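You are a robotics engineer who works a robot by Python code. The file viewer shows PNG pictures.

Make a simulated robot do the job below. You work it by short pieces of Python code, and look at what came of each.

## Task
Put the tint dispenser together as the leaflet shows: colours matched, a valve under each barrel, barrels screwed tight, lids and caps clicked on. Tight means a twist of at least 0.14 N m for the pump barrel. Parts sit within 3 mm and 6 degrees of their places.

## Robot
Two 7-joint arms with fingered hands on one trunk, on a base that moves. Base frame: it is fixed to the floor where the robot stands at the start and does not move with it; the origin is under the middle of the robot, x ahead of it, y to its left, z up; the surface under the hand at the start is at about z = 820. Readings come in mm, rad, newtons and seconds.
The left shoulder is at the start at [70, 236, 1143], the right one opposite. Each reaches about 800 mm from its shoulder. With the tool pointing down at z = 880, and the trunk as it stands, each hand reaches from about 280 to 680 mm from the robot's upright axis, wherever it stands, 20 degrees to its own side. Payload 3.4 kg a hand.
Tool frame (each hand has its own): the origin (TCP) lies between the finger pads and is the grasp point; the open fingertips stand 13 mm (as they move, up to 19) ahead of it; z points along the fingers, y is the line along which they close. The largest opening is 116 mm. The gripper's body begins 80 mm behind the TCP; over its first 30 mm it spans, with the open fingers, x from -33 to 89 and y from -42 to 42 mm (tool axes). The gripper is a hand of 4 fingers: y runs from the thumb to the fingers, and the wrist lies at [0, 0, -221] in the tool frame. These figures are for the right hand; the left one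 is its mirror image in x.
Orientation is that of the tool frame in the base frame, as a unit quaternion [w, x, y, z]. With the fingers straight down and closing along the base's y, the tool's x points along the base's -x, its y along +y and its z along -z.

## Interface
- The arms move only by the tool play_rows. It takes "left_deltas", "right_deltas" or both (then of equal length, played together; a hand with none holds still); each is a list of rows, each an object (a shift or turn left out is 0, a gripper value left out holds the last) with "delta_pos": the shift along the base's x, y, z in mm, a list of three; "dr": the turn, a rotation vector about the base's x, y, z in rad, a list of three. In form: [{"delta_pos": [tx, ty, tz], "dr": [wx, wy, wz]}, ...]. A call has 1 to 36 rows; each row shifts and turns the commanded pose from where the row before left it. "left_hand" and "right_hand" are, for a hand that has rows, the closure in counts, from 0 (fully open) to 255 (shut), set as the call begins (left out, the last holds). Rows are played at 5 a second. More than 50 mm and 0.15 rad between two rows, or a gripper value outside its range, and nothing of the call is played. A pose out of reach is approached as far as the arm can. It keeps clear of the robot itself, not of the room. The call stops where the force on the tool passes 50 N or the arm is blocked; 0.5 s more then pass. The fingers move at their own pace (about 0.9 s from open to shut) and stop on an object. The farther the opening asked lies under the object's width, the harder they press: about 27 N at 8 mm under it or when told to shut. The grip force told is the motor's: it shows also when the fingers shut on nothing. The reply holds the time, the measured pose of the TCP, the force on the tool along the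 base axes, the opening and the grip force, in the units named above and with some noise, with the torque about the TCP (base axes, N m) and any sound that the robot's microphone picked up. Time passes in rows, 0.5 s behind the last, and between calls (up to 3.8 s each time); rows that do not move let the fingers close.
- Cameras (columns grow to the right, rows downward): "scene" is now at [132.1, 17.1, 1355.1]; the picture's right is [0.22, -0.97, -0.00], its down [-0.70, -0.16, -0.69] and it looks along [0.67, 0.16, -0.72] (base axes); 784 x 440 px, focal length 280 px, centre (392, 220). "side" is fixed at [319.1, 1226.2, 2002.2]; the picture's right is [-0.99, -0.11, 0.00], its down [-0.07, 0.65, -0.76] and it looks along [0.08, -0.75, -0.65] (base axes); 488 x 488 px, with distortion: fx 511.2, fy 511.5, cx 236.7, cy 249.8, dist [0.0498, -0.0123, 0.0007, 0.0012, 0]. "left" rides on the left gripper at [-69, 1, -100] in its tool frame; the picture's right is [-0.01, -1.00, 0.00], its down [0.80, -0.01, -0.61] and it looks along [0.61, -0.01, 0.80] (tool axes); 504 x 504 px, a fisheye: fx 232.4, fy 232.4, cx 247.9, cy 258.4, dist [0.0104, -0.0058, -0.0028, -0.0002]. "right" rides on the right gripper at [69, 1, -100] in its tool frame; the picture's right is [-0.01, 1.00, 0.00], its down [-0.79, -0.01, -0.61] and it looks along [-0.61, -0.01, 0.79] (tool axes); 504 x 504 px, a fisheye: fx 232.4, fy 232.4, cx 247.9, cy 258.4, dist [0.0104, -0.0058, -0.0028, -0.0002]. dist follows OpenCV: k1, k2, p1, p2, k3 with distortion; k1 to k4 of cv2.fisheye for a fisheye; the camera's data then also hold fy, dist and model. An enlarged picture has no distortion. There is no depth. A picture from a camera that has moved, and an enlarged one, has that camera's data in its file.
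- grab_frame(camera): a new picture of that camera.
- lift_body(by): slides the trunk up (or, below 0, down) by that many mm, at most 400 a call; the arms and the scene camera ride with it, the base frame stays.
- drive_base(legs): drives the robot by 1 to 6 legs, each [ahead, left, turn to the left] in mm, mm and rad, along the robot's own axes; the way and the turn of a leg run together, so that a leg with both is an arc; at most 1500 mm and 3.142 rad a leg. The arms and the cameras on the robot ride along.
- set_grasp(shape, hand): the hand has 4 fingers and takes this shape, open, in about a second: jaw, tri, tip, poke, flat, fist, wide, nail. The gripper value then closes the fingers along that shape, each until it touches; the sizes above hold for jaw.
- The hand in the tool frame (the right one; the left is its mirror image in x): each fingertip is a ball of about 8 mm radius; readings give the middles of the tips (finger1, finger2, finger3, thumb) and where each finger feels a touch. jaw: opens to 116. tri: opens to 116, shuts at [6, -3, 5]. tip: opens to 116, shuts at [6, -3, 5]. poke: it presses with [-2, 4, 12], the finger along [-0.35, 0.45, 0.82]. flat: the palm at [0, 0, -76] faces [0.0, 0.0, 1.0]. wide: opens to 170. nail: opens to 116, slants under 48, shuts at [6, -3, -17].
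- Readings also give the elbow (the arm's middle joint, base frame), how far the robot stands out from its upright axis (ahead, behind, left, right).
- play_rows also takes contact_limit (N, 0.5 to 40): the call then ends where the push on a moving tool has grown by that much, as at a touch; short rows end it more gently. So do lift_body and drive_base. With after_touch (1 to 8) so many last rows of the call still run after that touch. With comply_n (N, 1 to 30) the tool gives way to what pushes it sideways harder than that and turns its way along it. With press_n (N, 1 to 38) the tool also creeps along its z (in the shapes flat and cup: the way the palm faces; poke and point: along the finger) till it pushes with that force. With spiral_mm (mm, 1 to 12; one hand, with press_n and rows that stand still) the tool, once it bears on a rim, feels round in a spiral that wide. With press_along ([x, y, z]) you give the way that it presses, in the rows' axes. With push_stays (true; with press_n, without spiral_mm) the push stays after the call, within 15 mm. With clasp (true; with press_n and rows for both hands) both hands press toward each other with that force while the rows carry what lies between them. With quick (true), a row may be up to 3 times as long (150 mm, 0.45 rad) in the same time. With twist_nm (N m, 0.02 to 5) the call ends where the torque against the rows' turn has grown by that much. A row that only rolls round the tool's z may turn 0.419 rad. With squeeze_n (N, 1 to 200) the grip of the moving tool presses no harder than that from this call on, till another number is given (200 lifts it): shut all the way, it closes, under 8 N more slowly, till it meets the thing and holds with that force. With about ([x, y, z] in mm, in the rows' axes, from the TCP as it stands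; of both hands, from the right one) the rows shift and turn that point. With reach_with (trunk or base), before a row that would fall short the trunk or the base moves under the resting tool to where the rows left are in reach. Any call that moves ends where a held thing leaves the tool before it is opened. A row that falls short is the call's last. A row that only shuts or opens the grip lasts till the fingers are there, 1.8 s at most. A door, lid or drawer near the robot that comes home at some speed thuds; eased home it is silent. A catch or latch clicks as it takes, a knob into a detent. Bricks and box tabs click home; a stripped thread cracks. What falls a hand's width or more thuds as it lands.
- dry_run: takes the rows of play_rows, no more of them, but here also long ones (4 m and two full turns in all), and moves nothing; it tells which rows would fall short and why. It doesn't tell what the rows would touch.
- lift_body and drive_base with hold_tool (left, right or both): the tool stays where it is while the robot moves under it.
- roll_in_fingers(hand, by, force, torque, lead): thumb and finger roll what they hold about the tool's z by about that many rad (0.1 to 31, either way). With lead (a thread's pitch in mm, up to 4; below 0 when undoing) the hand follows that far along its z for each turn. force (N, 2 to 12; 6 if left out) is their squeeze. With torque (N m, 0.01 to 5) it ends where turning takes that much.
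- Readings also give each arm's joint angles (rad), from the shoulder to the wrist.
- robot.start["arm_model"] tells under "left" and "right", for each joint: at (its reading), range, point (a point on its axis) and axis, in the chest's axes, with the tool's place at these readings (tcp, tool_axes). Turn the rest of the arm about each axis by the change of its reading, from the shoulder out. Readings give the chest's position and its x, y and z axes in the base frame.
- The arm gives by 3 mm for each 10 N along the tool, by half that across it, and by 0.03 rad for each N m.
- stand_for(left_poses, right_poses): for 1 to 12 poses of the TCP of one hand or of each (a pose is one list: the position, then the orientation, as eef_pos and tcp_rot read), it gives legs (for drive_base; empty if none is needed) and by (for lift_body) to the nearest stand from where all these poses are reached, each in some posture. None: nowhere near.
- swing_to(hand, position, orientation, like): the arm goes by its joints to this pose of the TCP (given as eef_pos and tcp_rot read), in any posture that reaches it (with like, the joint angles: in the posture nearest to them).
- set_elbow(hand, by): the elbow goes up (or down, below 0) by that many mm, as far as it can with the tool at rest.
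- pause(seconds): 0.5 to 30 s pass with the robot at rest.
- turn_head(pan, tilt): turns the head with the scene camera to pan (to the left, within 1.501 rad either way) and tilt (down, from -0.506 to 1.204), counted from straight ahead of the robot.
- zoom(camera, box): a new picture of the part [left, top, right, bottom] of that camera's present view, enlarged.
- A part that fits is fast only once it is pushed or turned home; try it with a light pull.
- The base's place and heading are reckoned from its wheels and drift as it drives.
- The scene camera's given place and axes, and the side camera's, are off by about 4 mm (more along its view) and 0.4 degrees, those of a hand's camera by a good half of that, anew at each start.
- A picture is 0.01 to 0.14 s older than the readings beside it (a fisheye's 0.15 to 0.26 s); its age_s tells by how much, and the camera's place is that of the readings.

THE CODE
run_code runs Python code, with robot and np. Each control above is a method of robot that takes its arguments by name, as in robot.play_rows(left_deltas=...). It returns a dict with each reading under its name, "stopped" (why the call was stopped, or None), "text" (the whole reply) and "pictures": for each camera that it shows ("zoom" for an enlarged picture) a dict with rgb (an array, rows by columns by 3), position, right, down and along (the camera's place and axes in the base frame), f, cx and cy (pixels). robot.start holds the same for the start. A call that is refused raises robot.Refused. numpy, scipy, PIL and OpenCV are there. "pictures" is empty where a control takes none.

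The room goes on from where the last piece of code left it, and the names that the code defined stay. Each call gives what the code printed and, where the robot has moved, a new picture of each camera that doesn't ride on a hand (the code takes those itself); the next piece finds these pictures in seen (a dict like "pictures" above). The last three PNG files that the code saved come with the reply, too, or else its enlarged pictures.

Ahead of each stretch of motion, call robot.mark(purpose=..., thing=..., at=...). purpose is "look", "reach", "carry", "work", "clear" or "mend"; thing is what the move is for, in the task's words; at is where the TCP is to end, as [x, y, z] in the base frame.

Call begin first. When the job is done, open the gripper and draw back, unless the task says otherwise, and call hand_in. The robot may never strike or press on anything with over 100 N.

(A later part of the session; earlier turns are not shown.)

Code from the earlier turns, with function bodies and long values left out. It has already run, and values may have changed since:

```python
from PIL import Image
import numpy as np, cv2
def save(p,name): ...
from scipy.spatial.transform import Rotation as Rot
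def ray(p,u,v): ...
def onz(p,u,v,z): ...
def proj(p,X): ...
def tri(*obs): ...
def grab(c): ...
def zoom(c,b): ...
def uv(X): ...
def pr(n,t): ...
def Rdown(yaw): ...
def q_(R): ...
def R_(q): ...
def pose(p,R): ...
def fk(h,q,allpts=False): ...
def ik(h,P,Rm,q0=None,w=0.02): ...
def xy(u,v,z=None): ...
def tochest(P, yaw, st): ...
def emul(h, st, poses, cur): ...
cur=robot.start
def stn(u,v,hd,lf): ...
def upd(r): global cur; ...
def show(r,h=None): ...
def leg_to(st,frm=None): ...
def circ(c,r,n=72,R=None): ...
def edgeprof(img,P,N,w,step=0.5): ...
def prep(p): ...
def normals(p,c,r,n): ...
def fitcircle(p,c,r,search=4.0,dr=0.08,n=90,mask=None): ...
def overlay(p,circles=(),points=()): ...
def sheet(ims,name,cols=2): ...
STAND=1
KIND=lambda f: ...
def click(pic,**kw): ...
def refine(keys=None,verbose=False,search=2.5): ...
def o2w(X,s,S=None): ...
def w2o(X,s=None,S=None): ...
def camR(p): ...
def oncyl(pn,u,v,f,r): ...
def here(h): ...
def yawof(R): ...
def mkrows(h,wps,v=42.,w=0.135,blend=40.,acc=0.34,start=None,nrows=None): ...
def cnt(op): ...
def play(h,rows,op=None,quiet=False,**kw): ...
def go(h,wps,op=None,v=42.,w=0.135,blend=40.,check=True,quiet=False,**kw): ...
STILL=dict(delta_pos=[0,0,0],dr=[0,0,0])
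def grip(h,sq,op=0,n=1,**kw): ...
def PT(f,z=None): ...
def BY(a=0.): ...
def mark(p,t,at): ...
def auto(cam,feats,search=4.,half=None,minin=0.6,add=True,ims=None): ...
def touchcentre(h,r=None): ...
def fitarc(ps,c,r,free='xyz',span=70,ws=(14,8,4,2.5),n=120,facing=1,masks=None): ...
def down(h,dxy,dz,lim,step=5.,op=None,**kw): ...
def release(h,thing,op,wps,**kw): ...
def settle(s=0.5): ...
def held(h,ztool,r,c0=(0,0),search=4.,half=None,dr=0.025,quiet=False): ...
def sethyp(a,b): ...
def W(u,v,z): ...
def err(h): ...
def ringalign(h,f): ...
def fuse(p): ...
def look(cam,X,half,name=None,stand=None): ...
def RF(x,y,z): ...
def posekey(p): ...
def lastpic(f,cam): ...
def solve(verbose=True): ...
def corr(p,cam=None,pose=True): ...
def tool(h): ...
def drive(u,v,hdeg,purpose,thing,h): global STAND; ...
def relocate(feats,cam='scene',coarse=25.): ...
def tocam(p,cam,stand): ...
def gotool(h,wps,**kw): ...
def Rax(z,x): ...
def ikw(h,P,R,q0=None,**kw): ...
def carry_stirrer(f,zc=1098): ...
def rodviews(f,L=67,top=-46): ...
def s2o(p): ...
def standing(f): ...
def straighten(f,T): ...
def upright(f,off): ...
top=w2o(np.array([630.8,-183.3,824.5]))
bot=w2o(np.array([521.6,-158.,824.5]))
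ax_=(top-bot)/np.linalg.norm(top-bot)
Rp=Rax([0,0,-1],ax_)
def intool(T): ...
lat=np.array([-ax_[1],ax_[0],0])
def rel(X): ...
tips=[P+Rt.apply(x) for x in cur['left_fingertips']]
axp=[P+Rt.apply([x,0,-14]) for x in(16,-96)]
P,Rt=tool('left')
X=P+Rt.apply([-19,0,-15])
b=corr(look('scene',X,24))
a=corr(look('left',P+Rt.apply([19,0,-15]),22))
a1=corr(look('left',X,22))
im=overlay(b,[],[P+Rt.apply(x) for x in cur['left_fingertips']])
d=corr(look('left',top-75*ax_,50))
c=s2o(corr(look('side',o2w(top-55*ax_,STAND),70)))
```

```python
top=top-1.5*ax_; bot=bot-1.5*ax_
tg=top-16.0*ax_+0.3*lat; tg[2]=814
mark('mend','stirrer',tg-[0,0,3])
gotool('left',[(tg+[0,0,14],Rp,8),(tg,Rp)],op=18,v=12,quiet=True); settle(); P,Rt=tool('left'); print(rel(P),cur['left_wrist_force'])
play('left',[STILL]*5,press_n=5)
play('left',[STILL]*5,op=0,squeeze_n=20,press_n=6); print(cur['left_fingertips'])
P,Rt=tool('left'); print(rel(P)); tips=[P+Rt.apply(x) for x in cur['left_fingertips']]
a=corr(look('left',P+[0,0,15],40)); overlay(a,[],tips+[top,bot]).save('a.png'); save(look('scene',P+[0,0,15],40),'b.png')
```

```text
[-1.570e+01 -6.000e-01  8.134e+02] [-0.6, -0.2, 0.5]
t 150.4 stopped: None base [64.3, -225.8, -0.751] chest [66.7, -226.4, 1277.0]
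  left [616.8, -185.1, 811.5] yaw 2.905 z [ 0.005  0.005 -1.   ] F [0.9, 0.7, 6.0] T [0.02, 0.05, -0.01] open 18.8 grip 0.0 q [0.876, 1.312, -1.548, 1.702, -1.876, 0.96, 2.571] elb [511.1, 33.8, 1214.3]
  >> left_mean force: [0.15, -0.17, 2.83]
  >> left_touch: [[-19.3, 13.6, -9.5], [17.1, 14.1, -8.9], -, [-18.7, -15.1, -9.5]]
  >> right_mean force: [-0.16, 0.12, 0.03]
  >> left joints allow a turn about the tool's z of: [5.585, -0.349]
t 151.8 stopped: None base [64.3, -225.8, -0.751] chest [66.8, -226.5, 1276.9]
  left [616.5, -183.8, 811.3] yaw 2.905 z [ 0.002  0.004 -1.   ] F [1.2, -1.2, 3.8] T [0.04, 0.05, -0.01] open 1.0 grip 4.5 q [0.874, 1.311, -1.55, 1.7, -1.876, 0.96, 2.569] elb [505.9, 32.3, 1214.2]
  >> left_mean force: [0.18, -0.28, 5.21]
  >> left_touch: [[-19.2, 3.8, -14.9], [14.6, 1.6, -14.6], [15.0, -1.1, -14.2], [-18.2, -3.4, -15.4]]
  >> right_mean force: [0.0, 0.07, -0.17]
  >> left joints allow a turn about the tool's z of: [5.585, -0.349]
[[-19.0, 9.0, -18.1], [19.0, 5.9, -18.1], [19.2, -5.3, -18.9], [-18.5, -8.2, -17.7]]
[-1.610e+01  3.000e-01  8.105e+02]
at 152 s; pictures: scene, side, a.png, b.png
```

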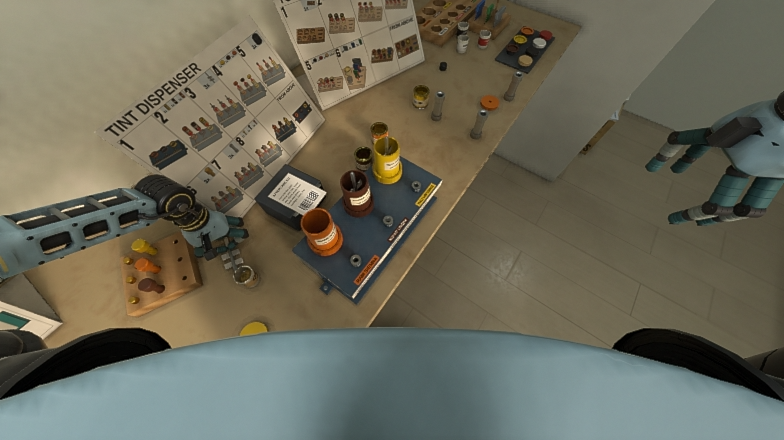

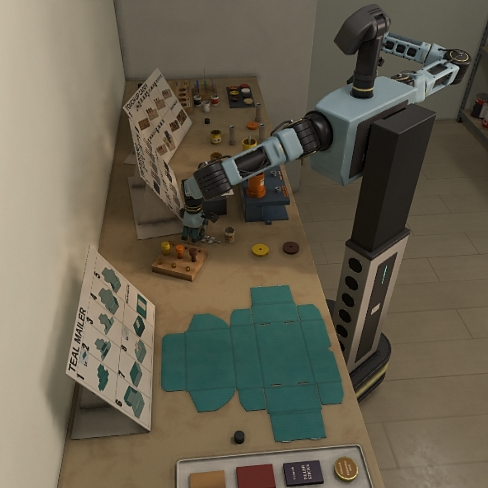

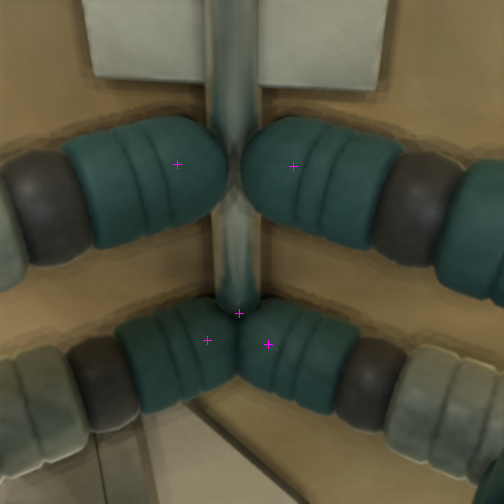

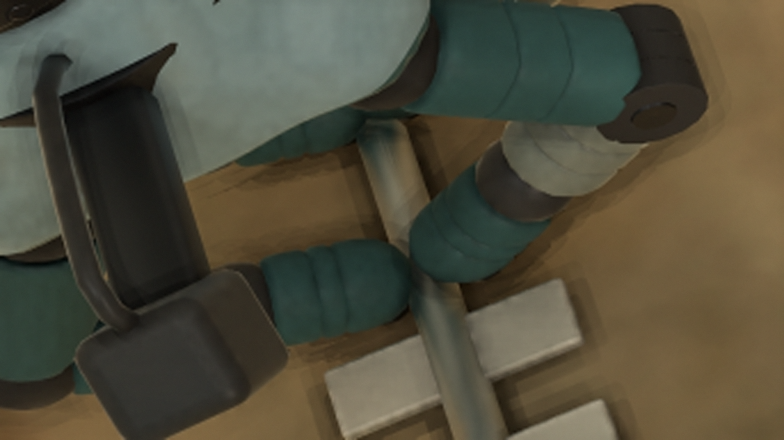

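```python
P,R=here('left'); mark('mend','stirrer',P+[0,0,8])
def st():
    print(cur['left_eef_pos'],'F',cur['left_wrist_force'],'op',cur['left_opening'],'grip',cur['left_finger_force'],cur.get('left_touch'),[x[1:] for x in cur['left_fingertips']],cur['stopped'])
play('left',[dict(delta_pos=[0,0,0.4],dr=[0,0,0])]*8,quiet=True); st()
play('left',[dict(delta_pos=[0,0,0.5],dr=[0,0,0])]*6,quiet=True); settle(); st()
P,Rt=tool('left'); tips=[P+Rt.apply(x) for x in cur['left_fingertips']]
a=corr(look('left',P+[0,0,15],40)); c=s2o(corr(look('side',o2w(top-55*ax_,STAND),70))); sheet([overlay(a,[],tips+[top,bot]),overlay(c,[],[top,bot])],'a.png'); save(look('scene',P+[0,0,15],40),'b.png')
```

```text
[616.2, -184.3, 812.6] F [-0.7, 0.1, 2.4] op 0.6 grip 5.0 [[-18.7, 2.1, -13.5], [14.7, 1.5, -12.7], [15.7, -0.7, -14.9], [-18.1, -2.1, -13.8]] [[8.3, -18.3], [5.9, -18.1], [-5.9, -18.1], [-7.4, -19.1]] None
[616.3, -184.2, 815.3] F [-0.6, 0.8, 0.6] op 0.2 grip 14.5 [[-20.1, 4.3, -11.9], [14.7, 2.0, -10.4], [14.1, -1.6, -11.1], [-19.2, -3.3, -11.4]] [[8.3, -18.3], [6.1, -17.8], [-5.2, -17.9], [-7.4, -19.1]] None
at 156 s; pictures: scene, side, a.png, b.png
```

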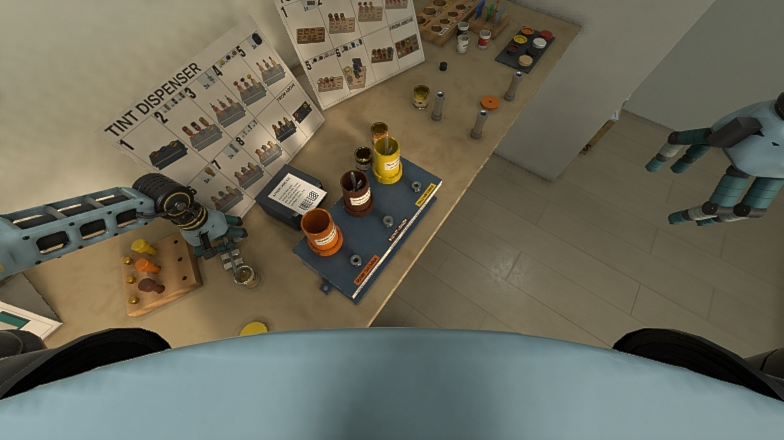

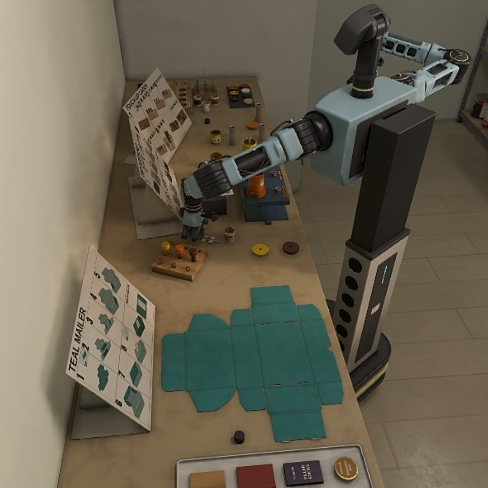

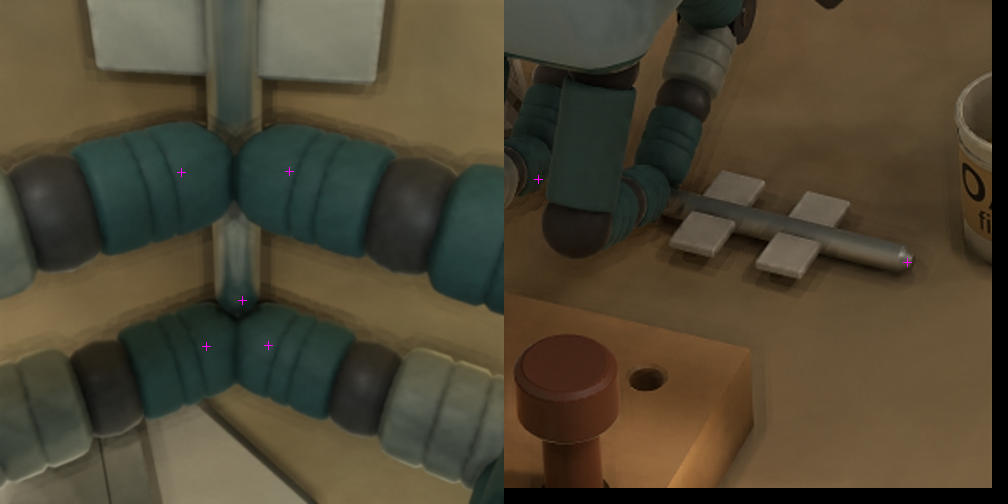

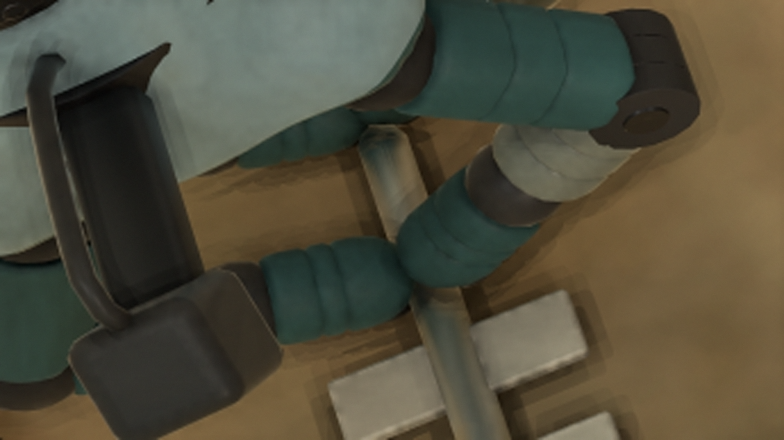

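```python
P,R=here('left'); mark('mend','stirrer',P+[0,0,22])
play('left',[dict(delta_pos=[0,0,z],dr=[0,0,0]) for z in(0.6,0.8,1,1.5,2,3,4,4,3,2)],quiet=True); settle(); st()
P,Rt=tool('left'); axp=[P+Rt.apply([x,0,-11.5]) for x in(16,-96)]
a=corr(look('left',P+Rt.apply([-5,0,-14]),40)); b=corr(look('scene',P+Rt.apply([-45,0,-14]),65)); c=corr(look('side',o2w(P+Rt.apply([-40,0,-14]),STAND),75))
sheet([overlay(a,[],axp),overlay(s2o(c),[],axp)],'a.png'); overlay(b,[],axp).save('b.png')
```

```text
[616.7, -184.0, 837.6] F [-1.5, 1.0, -0.1] op 0.2 grip 13.8 [[-20.6, 3.5, -10.7], [14.7, 1.0, -12.1], [13.8, -1.2, -11.3], [-19.6, -3.0, -11.4]] [[8.3, -17.7], [5.2, -17.9], [-5.2, -17.9], [-6.8, -18.1]] None
at 159 s; pictures: scene, side, a.png, b.png
```

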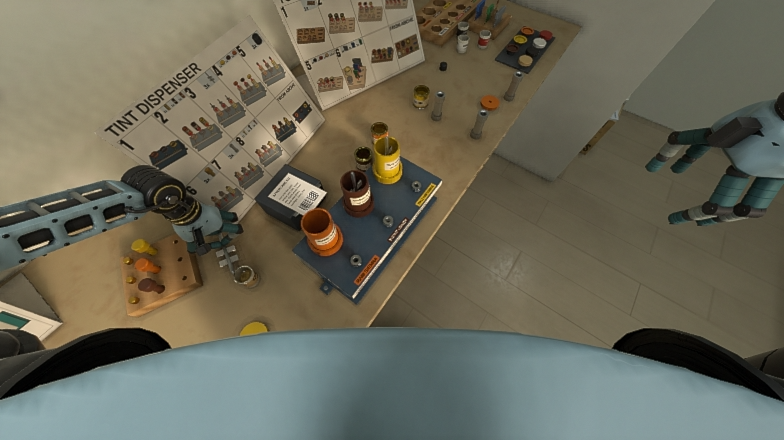

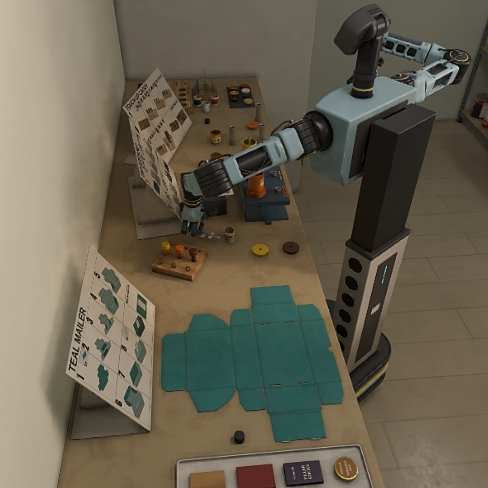

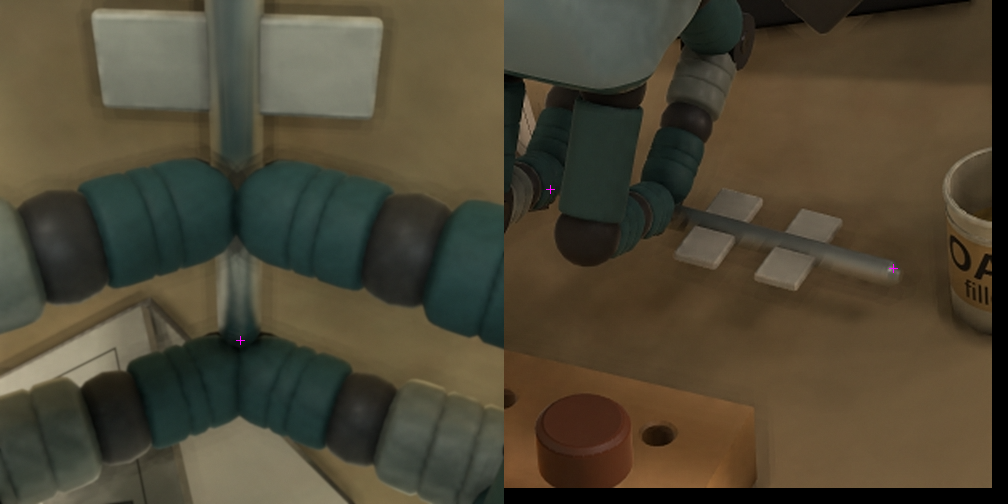

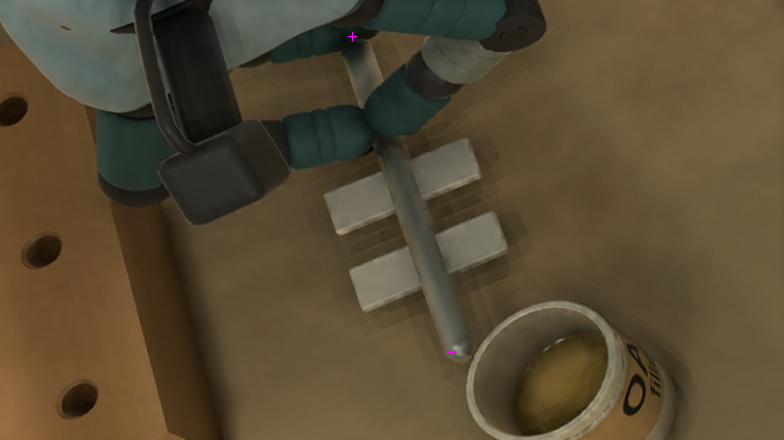

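```python
P,Rt=tool('left'); Pr,Rr=here('left')
def Rh(psi,pitch):   # fingers toward psi, pitch 0 = straight down, pi/2 = level; camera below
    return Rax([np.cos(psi)*np.sin(pitch),np.sin(psi)*np.sin(pitch),-np.cos(pitch)],[np.cos(psi)*np.cos(pitch),np.sin(psi)*np.cos(pitch),np.sin(pitch)])
def plan(psi):
    Rf=Rh(psi,np.pi/2); g=PT('ctO',1110)-Rf.apply([0,0,-10.5])-(P-Pr)
    return [(Pr+[-8,2,60],Rr,40),(Pr+[-50,-15,170],Rh(-0.9,0.2),60),(g+[55,70,5],Rh(psi+0.15,1.1),60),(g+[0,0,8],Rf,8),(g,Rf)]
for psi in(-1.5,-1.8,-2.1):
    rows=mkrows('left',plan(psi),v=30,w=0.11); t=robot.dry_run(left_deltas=rows)['text']; print(psi,len(rows),t[:300])
    q=np.array(cur['left_joint angles']); p,R=Pr.copy(),Rr; out=[]
    for r_ in rows:
        p=p+r_['delta_pos']; R=Rot.from_rotvec(r_['dr'])*R; q,e_,el=ikw('left',p,R,q,w=0.1); out.append(q)
    print(np.round(out[::3]+[out[-1]],2), round(e_,2))
```

```text
-1.5 25 left hand would fall short: row 12, 13, 14, 15, 16, 17, 18, 19, 20, 21, 22, 23, 24 (row 12: joint 4 at its end (1 is at the shoulder); short by 7.0 mm and 0.035 rad; the last pose is in reach with the trunk moved by 50.0 mm; with reach_with the robot looks for a place from which the rows are in reac
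[[ 0.92  1.38 -1.51  1.8  -1.85  1.04  2.57]
 [ 0.99  1.53 -1.44  2.01 -1.82  1.15  2.52]
 [ 1.04  1.67 -1.39  2.22 -1.82  1.16  2.29]
 [ 1.09  1.8  -1.34  2.4  -1.78  1.11  2.06]
 [ 1.35  1.95 -1.55  2.48 -1.71  0.88  1.82]
 [ 1.63  2.07 -1.84  2.48 -1.5   0.67  1.37]
 [ 2.3   2.49 -2.44  2.48 -1.49  0.85  0.87]
 [ 1.78  1.93 -2.54  2.48  0.71  0.29 -1.39]
 [ 0.78  1.59 -1.73  2.48  1.33  0.67 -2.07]
 [ 0.78  1.59 -1.73  2.48  1.33  0.67 -2.07]] 2.68
-1.8 26 left hand would fall short: row 13, 14, 15, 16, 17, 18, 19, 21 (row 13: joint 4 at its end (1 is at the shoulder); short by 8.0 mm and 0.052 rad; another posture of the arm reaches the last pose; with reach_with the robot looks for a place from which the rows are in reach)
left fingertips at the las
[[ 0.92  1.38 -1.51  1.8  -1.85  1.04  2.57]
 [ 0.99  1.53 -1.44  2.02 -1.82  1.15  2.52]
 [ 1.04  1.68 -1.39  2.22 -1.82  1.16  2.28]
 [ 1.1   1.81 -1.34  2.4  -1.76  1.1   2.03]
 [ 1.26  1.98 -1.48  2.48 -1.61  0.85  1.69]
 [ 1.64  2.08 -1.82  2.48 -1.38  0.78  1.21]
 [ 2.06  2.24 -2.2   2.48 -1.25  0.85  0.81]
 [ 2.26  2.37 -2.54  2.48 -1.12  0.78  0.48]
 [ 1.85  1.84 -2.54  2.47  0.27  0.43 -0.93]
 [ 1.81  1.78 -2.54  2.45  0.4   0.45 -1.08]] 0.0
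-2.1 28 every row is in reach
left fingertips at the last pose, as now bent (base frame): [[408.0, -348.0, 1091.0], [410.0, -349.0, 1129.0], [419.0, -354.0, 1129.0], [421.0, -355.0, 1091.0]]
[[ 0.92  1.38 -1.51  1.8  -1.85  1.04  2.57]
 [ 0.99  1.53 -1.44  2.01 -1.82  1.15  2.52]
 [ 1.04  1.67 -1.39  2.22 -1.82  1.16  2.28]
 [ 1.1   1.8  -1.34  2.38 -1.76  1.11  2.01]
 [ 1.16  1.97 -1.4   2.46 -1.56  0.87  1.63]
 [ 1.27  2.05 -1.51  2.48 -1.26  0.74  1.15]
 [ 1.44  2.06 -1.68  2.45 -0.95  0.74  0.66]
 [ 1.6   1.98 -1.87  2.38 -0.69  0.79  0.23]
 [ 1.76  1.81 -2.22  2.33 -0.25  0.7  -0.27]
 [ 1.78  1.59 -2.41  2.25  0.17  0.73 -0.74]
 [ 1.78  1.59 -2.41  2.25  0.17  0.73 -0.74]] 0.0
at 159 s; pictures: scene, side
```

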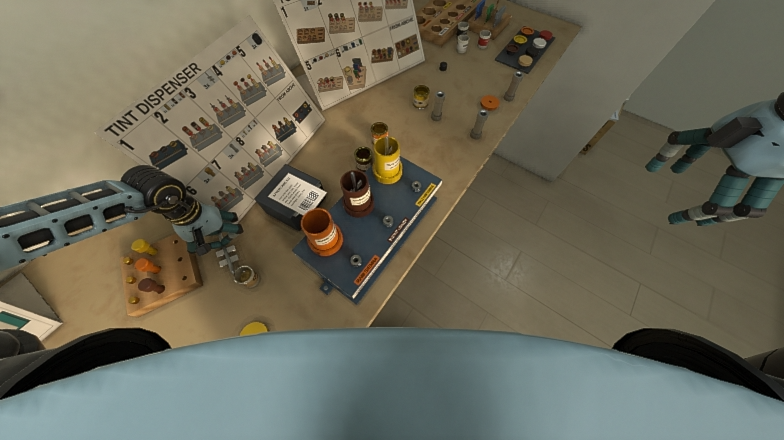

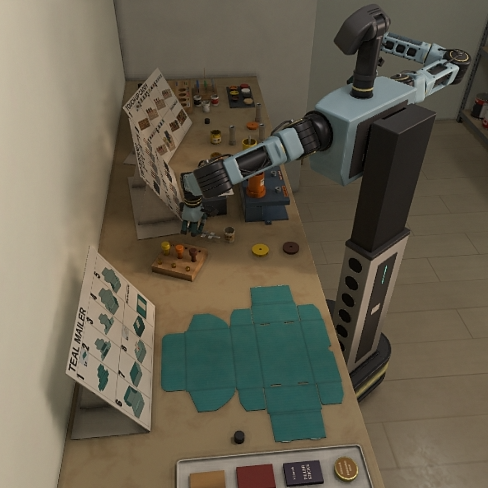

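```python
psi=-2.25; Rf=Rh(psi,np.pi/2); g=PT('ctO',1110)-Rf.apply([0,0,-10.5])-(P-Pr); Wf=g-Rf.apply([0,0,221])
def byw(Wp,R): return np.array(Wp)+R.apply([0,0,221])
W0=Pr+[0,0,221]
R1=Rh(-0.75,0.05); R2=Rh(-1.55,0.45); R3=Rh(-2.1,1.05); R4=Rh(psi,1.45)
wps=[(Pr+[-6,2,55],Rr,25),(byw(W0+[-15,0,105],R1),R1,40),(byw([595,-190,1165],R2),R2,40),(byw([580,-188,1160],R3),R3,40),(byw(Wf+[14,8,35],R4),R4,25),(g,Rf)]
rows=mkrows('left',wps,v=30,w=0.11); print(len(rows),robot.dry_run(left_deltas=rows)['text'][:200])
q=np.array(cur['left_joint angles']); p,R=Pr.copy(),Rr
for i,r_ in enumerate(rows):
    p=p+r_['delta_pos']; R=Rot.from_rotvec(r_['dr'])*R; q,e_,el=ikw('left',p,R,q,w=0.1); tip=p+R.apply([-96,0,-10]); cam=p+R.apply([-89,0,-95])
    if i%2==1 or i>len(rows)-8: print(i,q.round(2),'tip',uv(o2w(tip,STAND)).round(),'d',np.linalg.norm((tip-PT('ctO'))[:2]).round(),'cam',uv(o2w(cam,STAND)).round())
```

```text
30 every row is in reach
left fingertips at the last pose, as now bent (base frame): [[410.0, -348.0, 1091.0], [412.0, -350.0, 1129.0], [420.0, -356.0, 1129.0], [422.0, -357.0, 1091.0]]
1 [ 0.94  1.43 -1.49  1.85 -1.84  1.08  2.58] tip [ 476. -256.  877.] d 225.0 cam [ 482. -259.  962.]
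3 [ 0.99  1.5  -1.45  1.95 -1.81  1.16  2.47] tip [ 478. -246.  913.] d 234.0 cam [ 483. -250.  998.]
5 [ 1.01  1.53 -1.43  1.99 -1.79  1.18  2.26] tip [ 489. -234.  932.] d 250.0 cam [ 492. -237. 1017.]
7 [ 1.04  1.53 -1.4   2.03 -1.78  1.2   2.08] tip [ 500. -234.  944.] d 258.0 cam [ 501. -235. 1030.]
9 [ 1.04  1.57 -1.4   2.07 -1.77  1.1   1.89] tip [ 511. -241.  944.] d 260.0 cam [ 511. -234. 1029.]
11 [ 1.04  1.58 -1.4   2.09 -1.74  1.    1.7 ] tip [ 521. -257.  940.] d 256.0 cam [ 521. -242. 1024.]
13 [ 1.04  1.58 -1.4   2.09 -1.69  0.91  1.48] tip [ 531. -277.  937.] d 251.0 cam [ 533. -254. 1019.]
15 [ 1.04  1.58 -1.4   2.09 -1.6   0.83  1.23] tip [ 538. -298.  936.] d 245.0 cam [ 543. -268. 1016.]
17 [ 1.04  1.6  -1.41  2.1  -1.36  0.73  0.95] tip [ 519. -324.  942.] d 215.0 cam [ 535. -284. 1015.]
19 [ 1.05  1.62 -1.42  2.12 -1.08  0.69  0.63] tip [ 493. -347.  951.] d 181.0 cam [ 520. -300. 1017.]
21 [ 1.06  1.61 -1.44  2.12 -0.81  0.69  0.31] tip [ 464. -373.  962.] d 144.0 cam [ 502. -322. 1018.]
23 [ 1.06  1.59 -1.46  2.12 -0.56  0.74  0.02] tip [ 432. -395.  978.] d 106.0 cam [ 481. -342. 1023.]
24 [ 1.05  1.59 -1.47  2.13 -0.41  0.77 -0.11] tip [ 411. -402.  989.] d 84.0 cam [ 465. -348. 1027.]
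25 [ 1.05  1.59 -1.48  2.14 -0.28  0.8  -0.23] tip [ 390. -407. 1002.] d 63.0 cam [ 448. -352. 1032.]
26 [ 1.04  1.58 -1.49  2.16 -0.16  0.84 -0.34] tip [ 368. -412. 1015.] d 41.0 cam [ 430. -358. 1037.]
27 [ 1.02  1.56 -1.51  2.16 -0.06  0.86 -0.45] tip [ 349. -419. 1019.] d 21.0 cam [ 414. -365. 1034.]
28 [ 0.99  1.53 -1.53  2.15  0.01  0.87 -0.55] tip [ 336. -425. 1017.] d 6.0 cam [ 401. -370. 1027.]
29 [ 0.97  1.51 -1.54  2.14  0.05  0.87 -0.6 ] tip [ 330. -428. 1015.] d 1.0 cam [ 395. -374. 1022.]
at 159 s; pictures: scene, side
```

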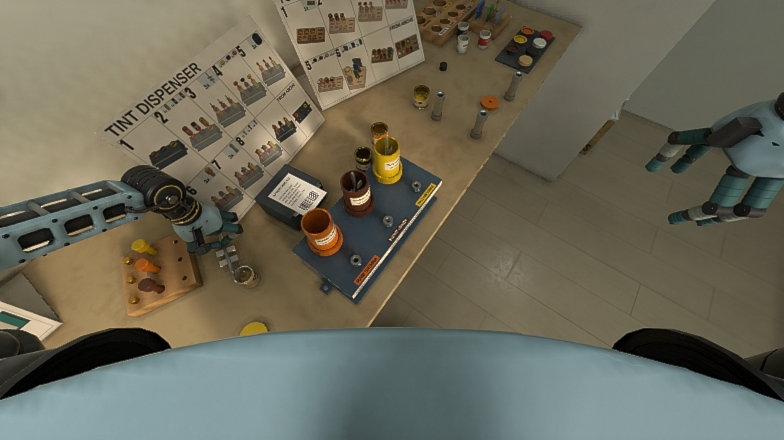

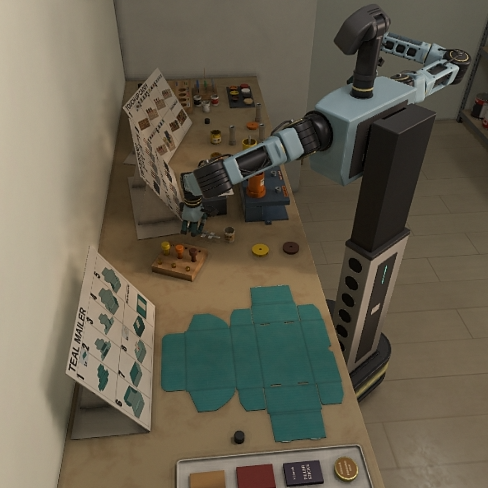

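```python
mark('mend','stirrer',g-[0,0,79])
play('left',rows,quiet=True); settle(); show(cur,'left')
P,Rt=tool('left'); ct=PT('ctO'); ax=[PT('ctO',z) for z in(1014,1060,1110)]
b=corr(look('scene',PT('ctO',1040),65)); c=s2o(corr(look('side',o2w(PT('ctO',1040),STAND),75))); a=corr(look('left',PT('ctO',1065),45))
sheet([overlay(a,[(ct,24.85)],ax),overlay(c,[(ct,24.85)],ax)],'a.png'); overlay(b,[(ct,24.85)],ax).save('b.png'); save(grab('left'),'c.png')
print((P+Rt.apply([0,0,-10.5])-ct).round(1),Rt.apply([1,0,0]).round(3))
```

```text
t 165.9 stopped: None base [64.3, -225.8, -0.751] chest [66.8, -227.8, 1276.3]
  left [404.8, -366.2, 1109.8] yaw 0.891 z [-0.629 -0.777 -0.006] F [-0.6, 0.8, -0.4] T [-0.03, 0.03, -0.01] open 0.2 grip 20.2 q [0.88, 1.508, -1.445, 2.147, 0.031, 0.874, -0.581] elb [493.2, 74.4, 1249.3]
  >> left_mean force: [-0.1, 0.08, -0.05]
  >> left_touch: [[-21.0, 4.3, -11.2], -, -, [-20.8, -2.7, -11.1]]
  >> right_mean force: [0.16, -0.14, 0.06]
[1.000e-01 5.000e-01 1.093e+02] [ 0.001 -0.006  1.   ]
at 166 s; pictures: scene, side, a.png, b.png, c.png
```

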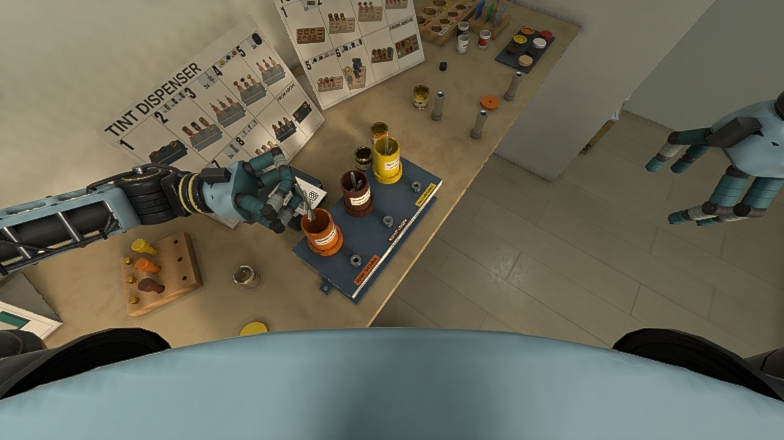

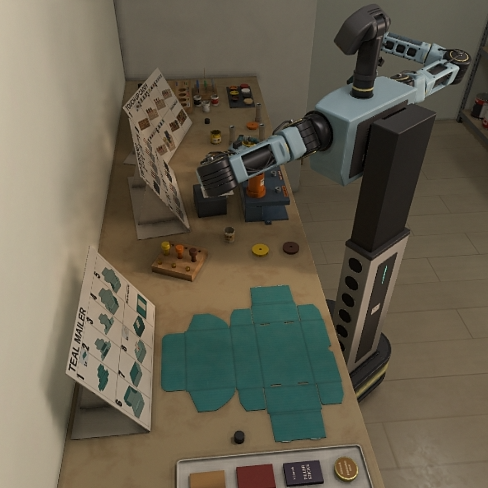

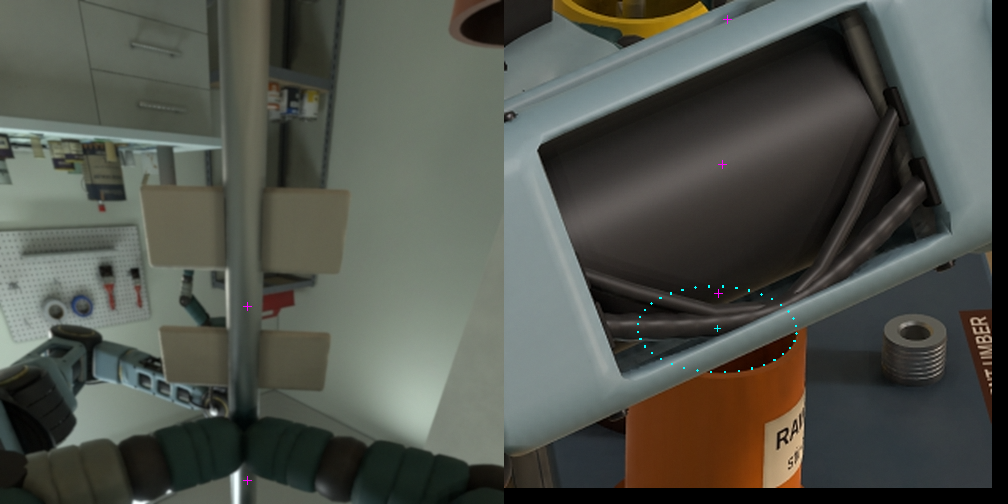

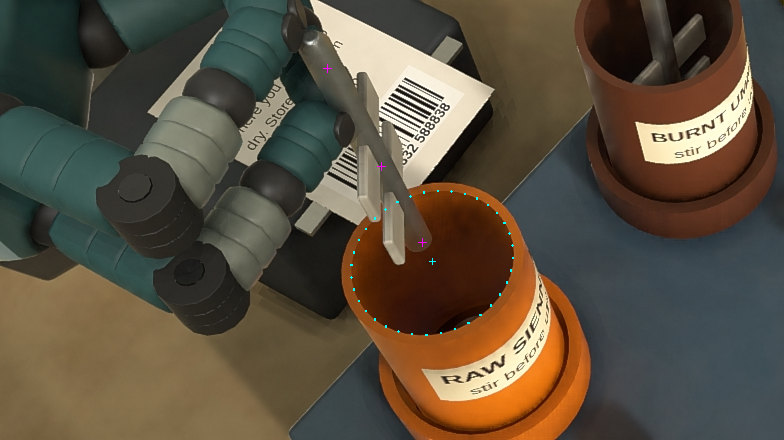

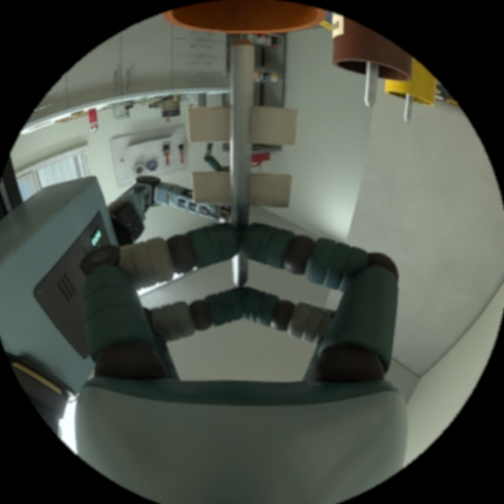

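```python
P,_=tool('left'); mark('mend','stirrer',np.r_[P[:2],1030])
rows=[dict(delta_pos=[0,0,z],dr=[0,0,0]) for z in(-5,-10,-12,-12,-10,-6)]
play('left',rows,quiet=True); P,_=tool('left')
down('left',[0,0],1030-P[2],3,step=4); settle()
P,Rt=tool('left'); print((P+Rt.apply([0,0,-10.5])-ct).round(1))
b=corr(look('scene',PT('ctO',1010),50)); a=corr(look('left',PT('ctO',1010),45)); overlay(b,[(ct,24.85)],[PT('ctO',1045)]).save('b.png'); overlay(a,[(ct,28)],[PT('ctO',1045)]).save('a.png')
```

```text
t 169.5 stopped: None base [64.3, -225.8, -0.751] chest [66.0, -228.0, 1275.5]
  left [405.1, -367.9, 1031.2] yaw 0.887 z [-0.631 -0.775 -0.003] F [-0.3, -0.3, -0.1] T [-0.01, -0.03, -0.01] open 0.2 grip 20.1 q [0.869, 1.346, -1.634, 1.943, 0.072, 0.925, -0.801] elb [505.9, 44.2, 1215.6]
  >> left_touch: [[-20.9, 4.4, -11.5], -, -, [-20.8, -2.5, -11.5]]
  >> left joints allow a turn about the tool's z of: [2.269, -4.014]
[ 0.3 -0.1 29. ]
at 170 s; pictures: scene, side, b.png, a.png
```

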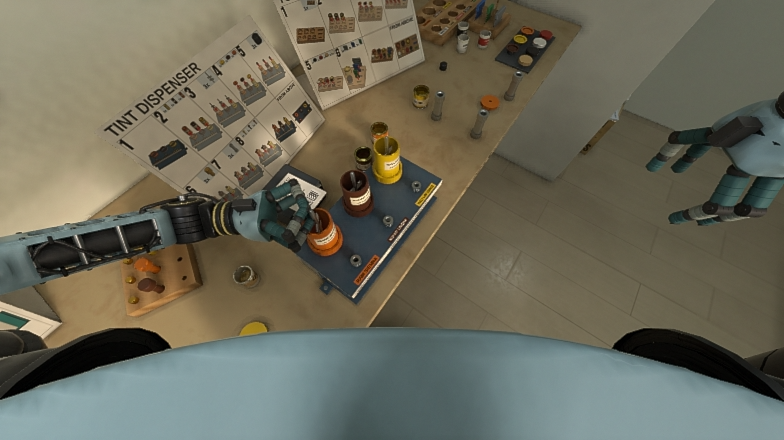

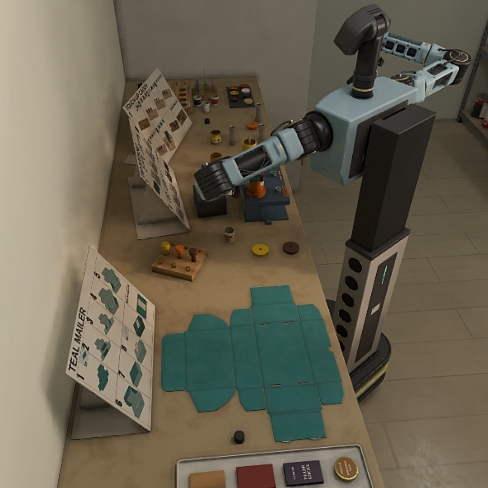

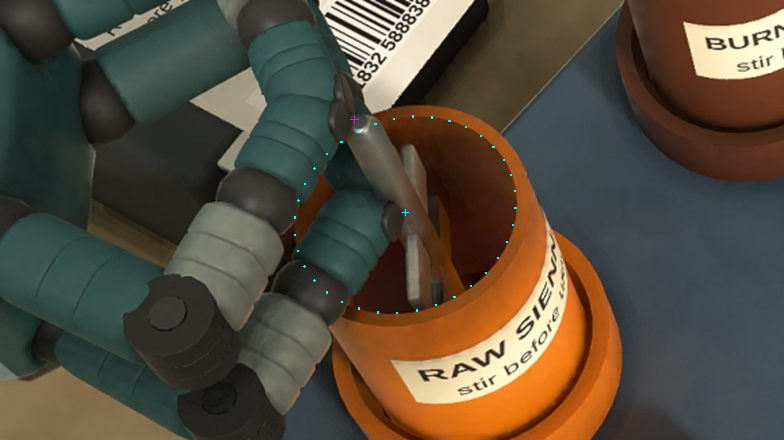

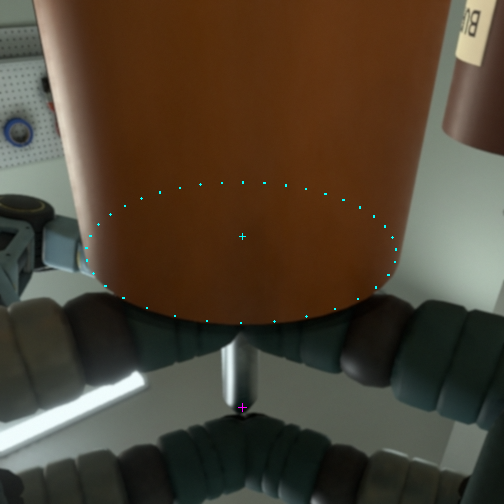

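```python
P,R=here('left'); mark('clear','stirrer',P)
play('left',[STILL],op=20); settle()
b=corr(look('scene',PT('ctO',1010),50)); a=corr(look('left',PT('ctO',1020),40)); overlay(b,[(ct,24.85)],[PT('ctO',1029)]).save('b.png'); overlay(a,[(ct,28)],[PT('ctO',1029)]).save('a.png')
```

```text
t 171.3 stopped: None base [64.3, -225.8, -0.751] chest [65.9, -227.9, 1275.5]
  left [405.2, -367.8, 1031.1] yaw 0.891 z [-0.629 -0.777 -0.004] F [-0.2, -0.3, 0.1] T [0.02, 0.03, 0.01] open 19.8 grip 0.1 q [0.869, 1.346, -1.634, 1.944, 0.072, 0.923, -0.799] elb [505.9, 44.2, 1215.6]
  >> left_mean force: [-0.1, -0.19, 0.12]
  >> right_mean force: [-0.23, 0.06, -0.16]
  >> left joints allow a turn about the tool's z of: [2.269, -4.014]
at 172 s; pictures: scene, side, b.png, a.png
```

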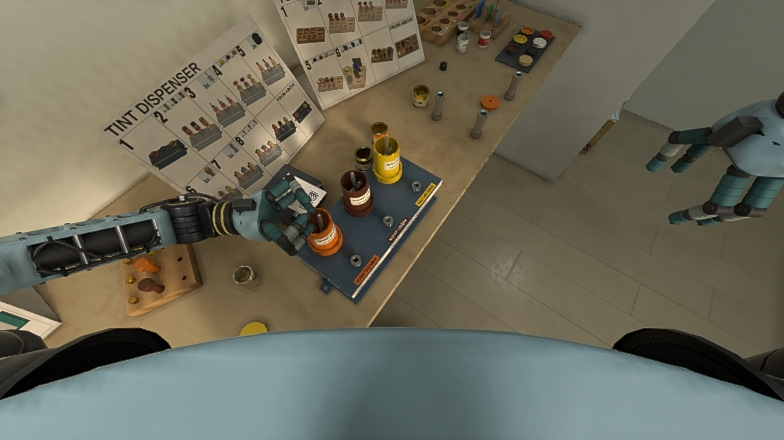

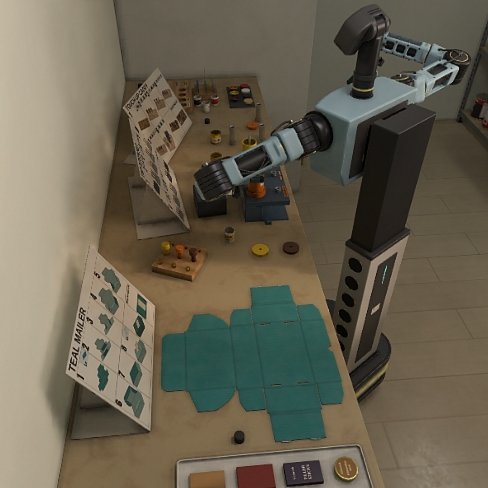

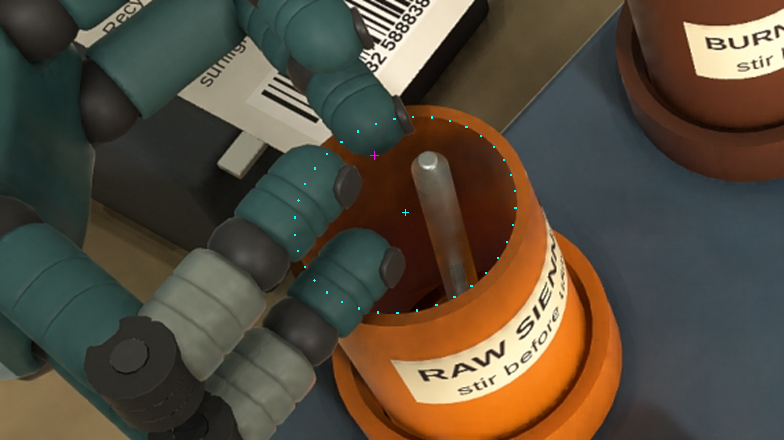

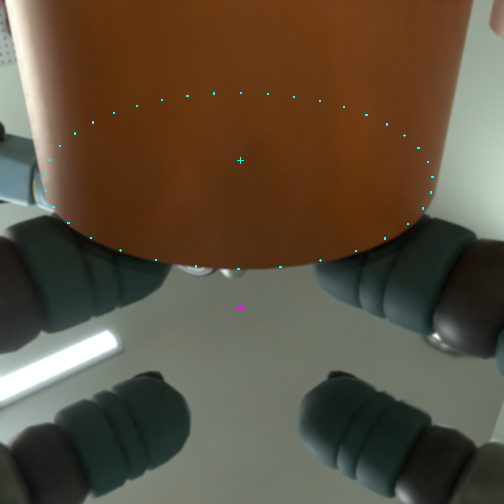

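```python
T=tri((b,428,159),(a,231,276)); print(T,(T[0]-ct).round(1)); T2=onz(b,428,159,1029); print((T2-ct).round(1))
P,Rt=tool('left'); zt=1016.
off=(T2-ct)*(zt-917)/(1029-917); off[2]=0
g=PT('ctO',zt)+off-Rt.apply([-19,0,-16.0]); print((g-P).round(1))
mark('mend','stirrer',g)
gotool('left',[(g,here('left')[1])],v=8,quiet=True); settle()
grip('left',4,quiet=True); st()
b=corr(look('scene',PT('ctO',1010),50)); overlay(b,[(ct,24.85)],[PT('ctO',1029)]).save('b.png')
```

```text
(array([ 403. , -366.3, 1030.4]), [0.2, 0.2]) [-9.2 -7.8 29.3]
[-8.7 -7.9 27.9]
[-11.4 -11.3   4.8]
[393.0, -376.4, 1035.4] F [0.1, -1.1, 0.0] op 2.6 grip 3.5 [[-18.2, 4.9, -17.0], None, None, [-18.5, -2.5, -18.3]] [[11.1, -18.5], [7.2, -18.3], [-5.8, -17.2], [-9.2, -17.3]] None
at 175 s; pictures: scene, side, b.png
```

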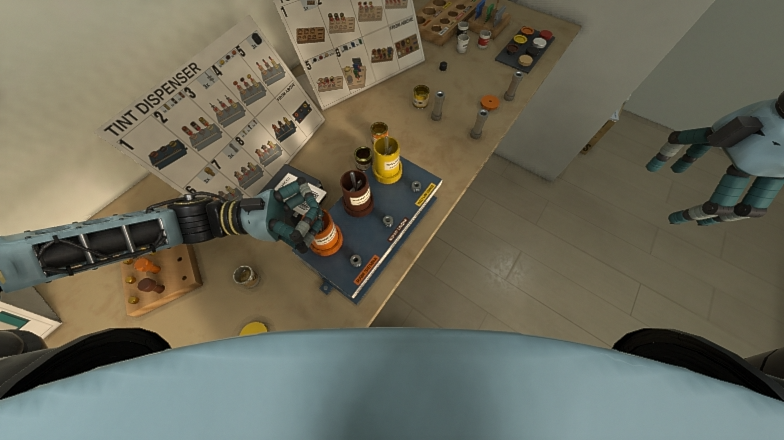

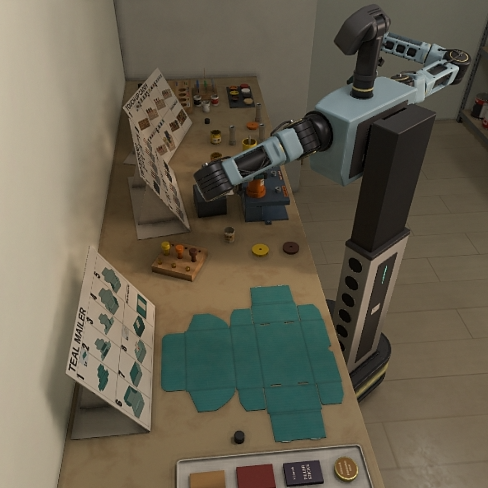

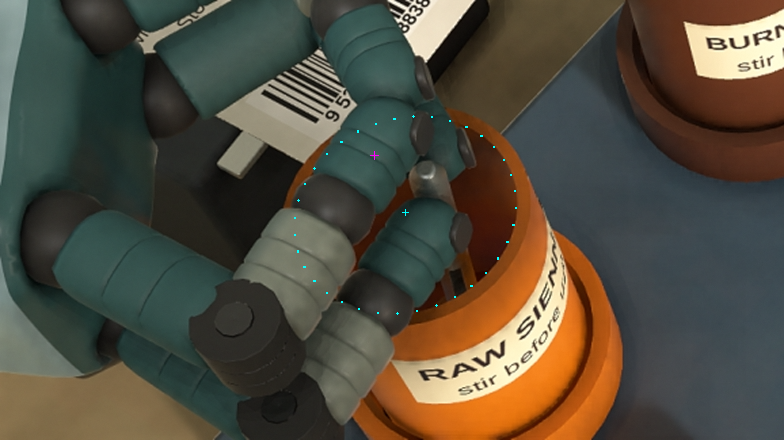

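```python
P,R=here('left'); mark('mend','stirrer',P-off-[0,0,2])
rows=[dict(delta_pos=(-off/3).tolist(),dr=[0,0,0])]*3+[dict(delta_pos=[0,0,-1.0],dr=[0,0,0])]*3
play('left',rows,contact_limit=2.0,quiet=True); settle(); st()
b=corr(look('scene',PT('ctO',1010),50)); a=corr(look('left',PT('ctO',1020),40)); overlay(b,[(ct,24.85)],[PT('ctO',1029)]).save('b.png'); overlay(a,[(ct,28)],[PT('ctO',1029)]).save('a.png')
P,Rt=tool('left'); print((P+Rt.apply([-18.5,1.0,-17.5])-ct).round(1))
```

```text
[400.3, -371.5, 1035.0] F [0.4, 0.2, 2.7] op 2.4 grip 4.6 [[-18.1, 4.6, -16.9], None, None, [-19.4, -3.3, -16.4]] [[11.1, -18.5], [7.2, -18.3], [-5.8, -17.2], [-9.2, -17.3]] None
[-2.   1.6 15.1]
at 177 s; pictures: scene, side, b.png, a.png
```

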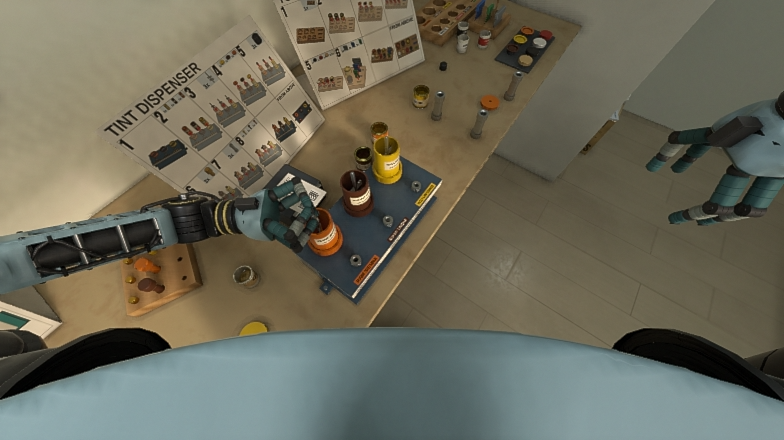

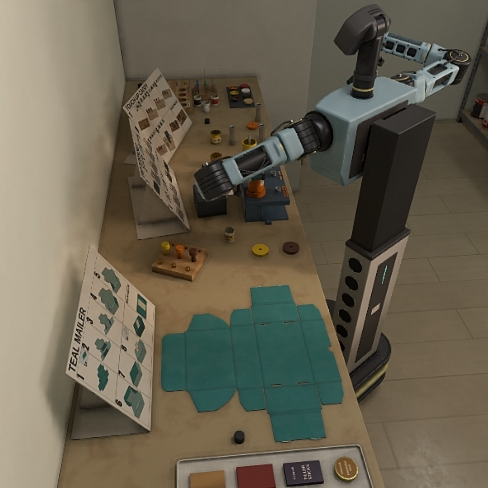

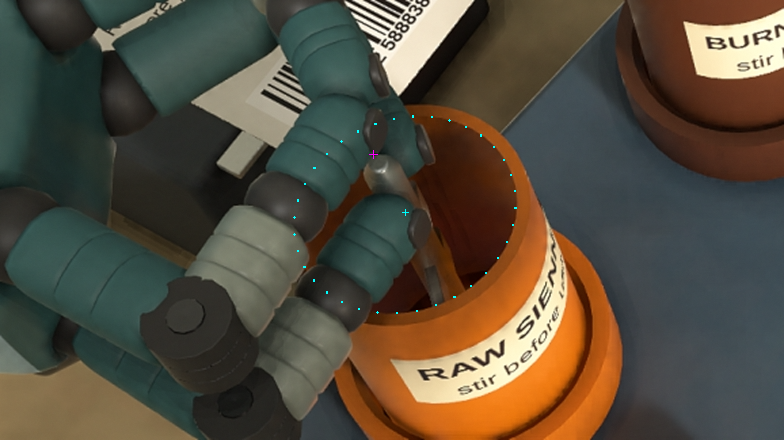

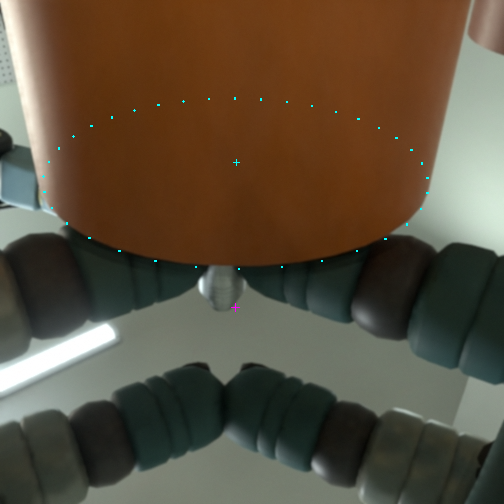

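```python
d=onz(b,380,165,1029)-ct; d[2]=0; print(d.round(1))
play('left',[dict(delta_pos=(-d*0.85+[0,0,0.6]).tolist(),dr=[0,0,0])],quiet=True)
P,R=here('left'); hd=cur['robot x, y, heading'][2]; tgt=RF(440,350,1110)
mark('clear','stirrer',tgt)
back=R.apply([0,0,-1])
rows=[STILL]+mkrows('left',[(P+back*30+[0,0,6],R,12),(P+back*70+[0,0,55],Rot.from_rotvec((Rdown(hd)*R.inv()).as_rotvec()*0.25)*R,40),(tgt,Rdown(hd))],v=36)
print(len(rows),robot.dry_run(left_deltas=rows)['text'][:200])
play('left',rows,op=26,quiet=True); settle(); show(cur,'left')
ims=[]; tops={}
for f in('ctO','ctB','ctY'):
    ims.append(overlay(corr(look('scene',PT(f,1015),36,'tp_'+f)),[(PT(f),24.85)],[PT(f,1029)]))
sheet(ims,'a.png',2)
```

```text
[-2.9  0.5  0. ]
20 every row is in reach
left fingertips at the last pose, as now bent (base frame): [[646.0, -276.0, 1128.0], [616.0, -253.0, 1128.0], [607.0, -262.0, 1128.0], [633.0, -290.0, 1128.0]]
t 183.9 stopped: None base [64.3, -225.8, -0.751] chest [66.8, -228.2, 1276.8]
  left [625.7, -272.4, 1109.9] yaw -0.758 z [-0.001  0.007 -1.   ] F [-0.4, -0.8, -0.8] T [0.0, -0.01, -0.02] open 26.2 grip 0.1 q [1.491, 1.278, -1.311, 1.868, -1.539, 1.759, -0.988] elb [529.7, 11.1, 1274.8]
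  >> left_mean force: [-0.14, 0.01, 0.25]
  >> right_mean force: [0.06, -0.51, 0.14]
at 184 s; pictures: scene, side, a.png
```

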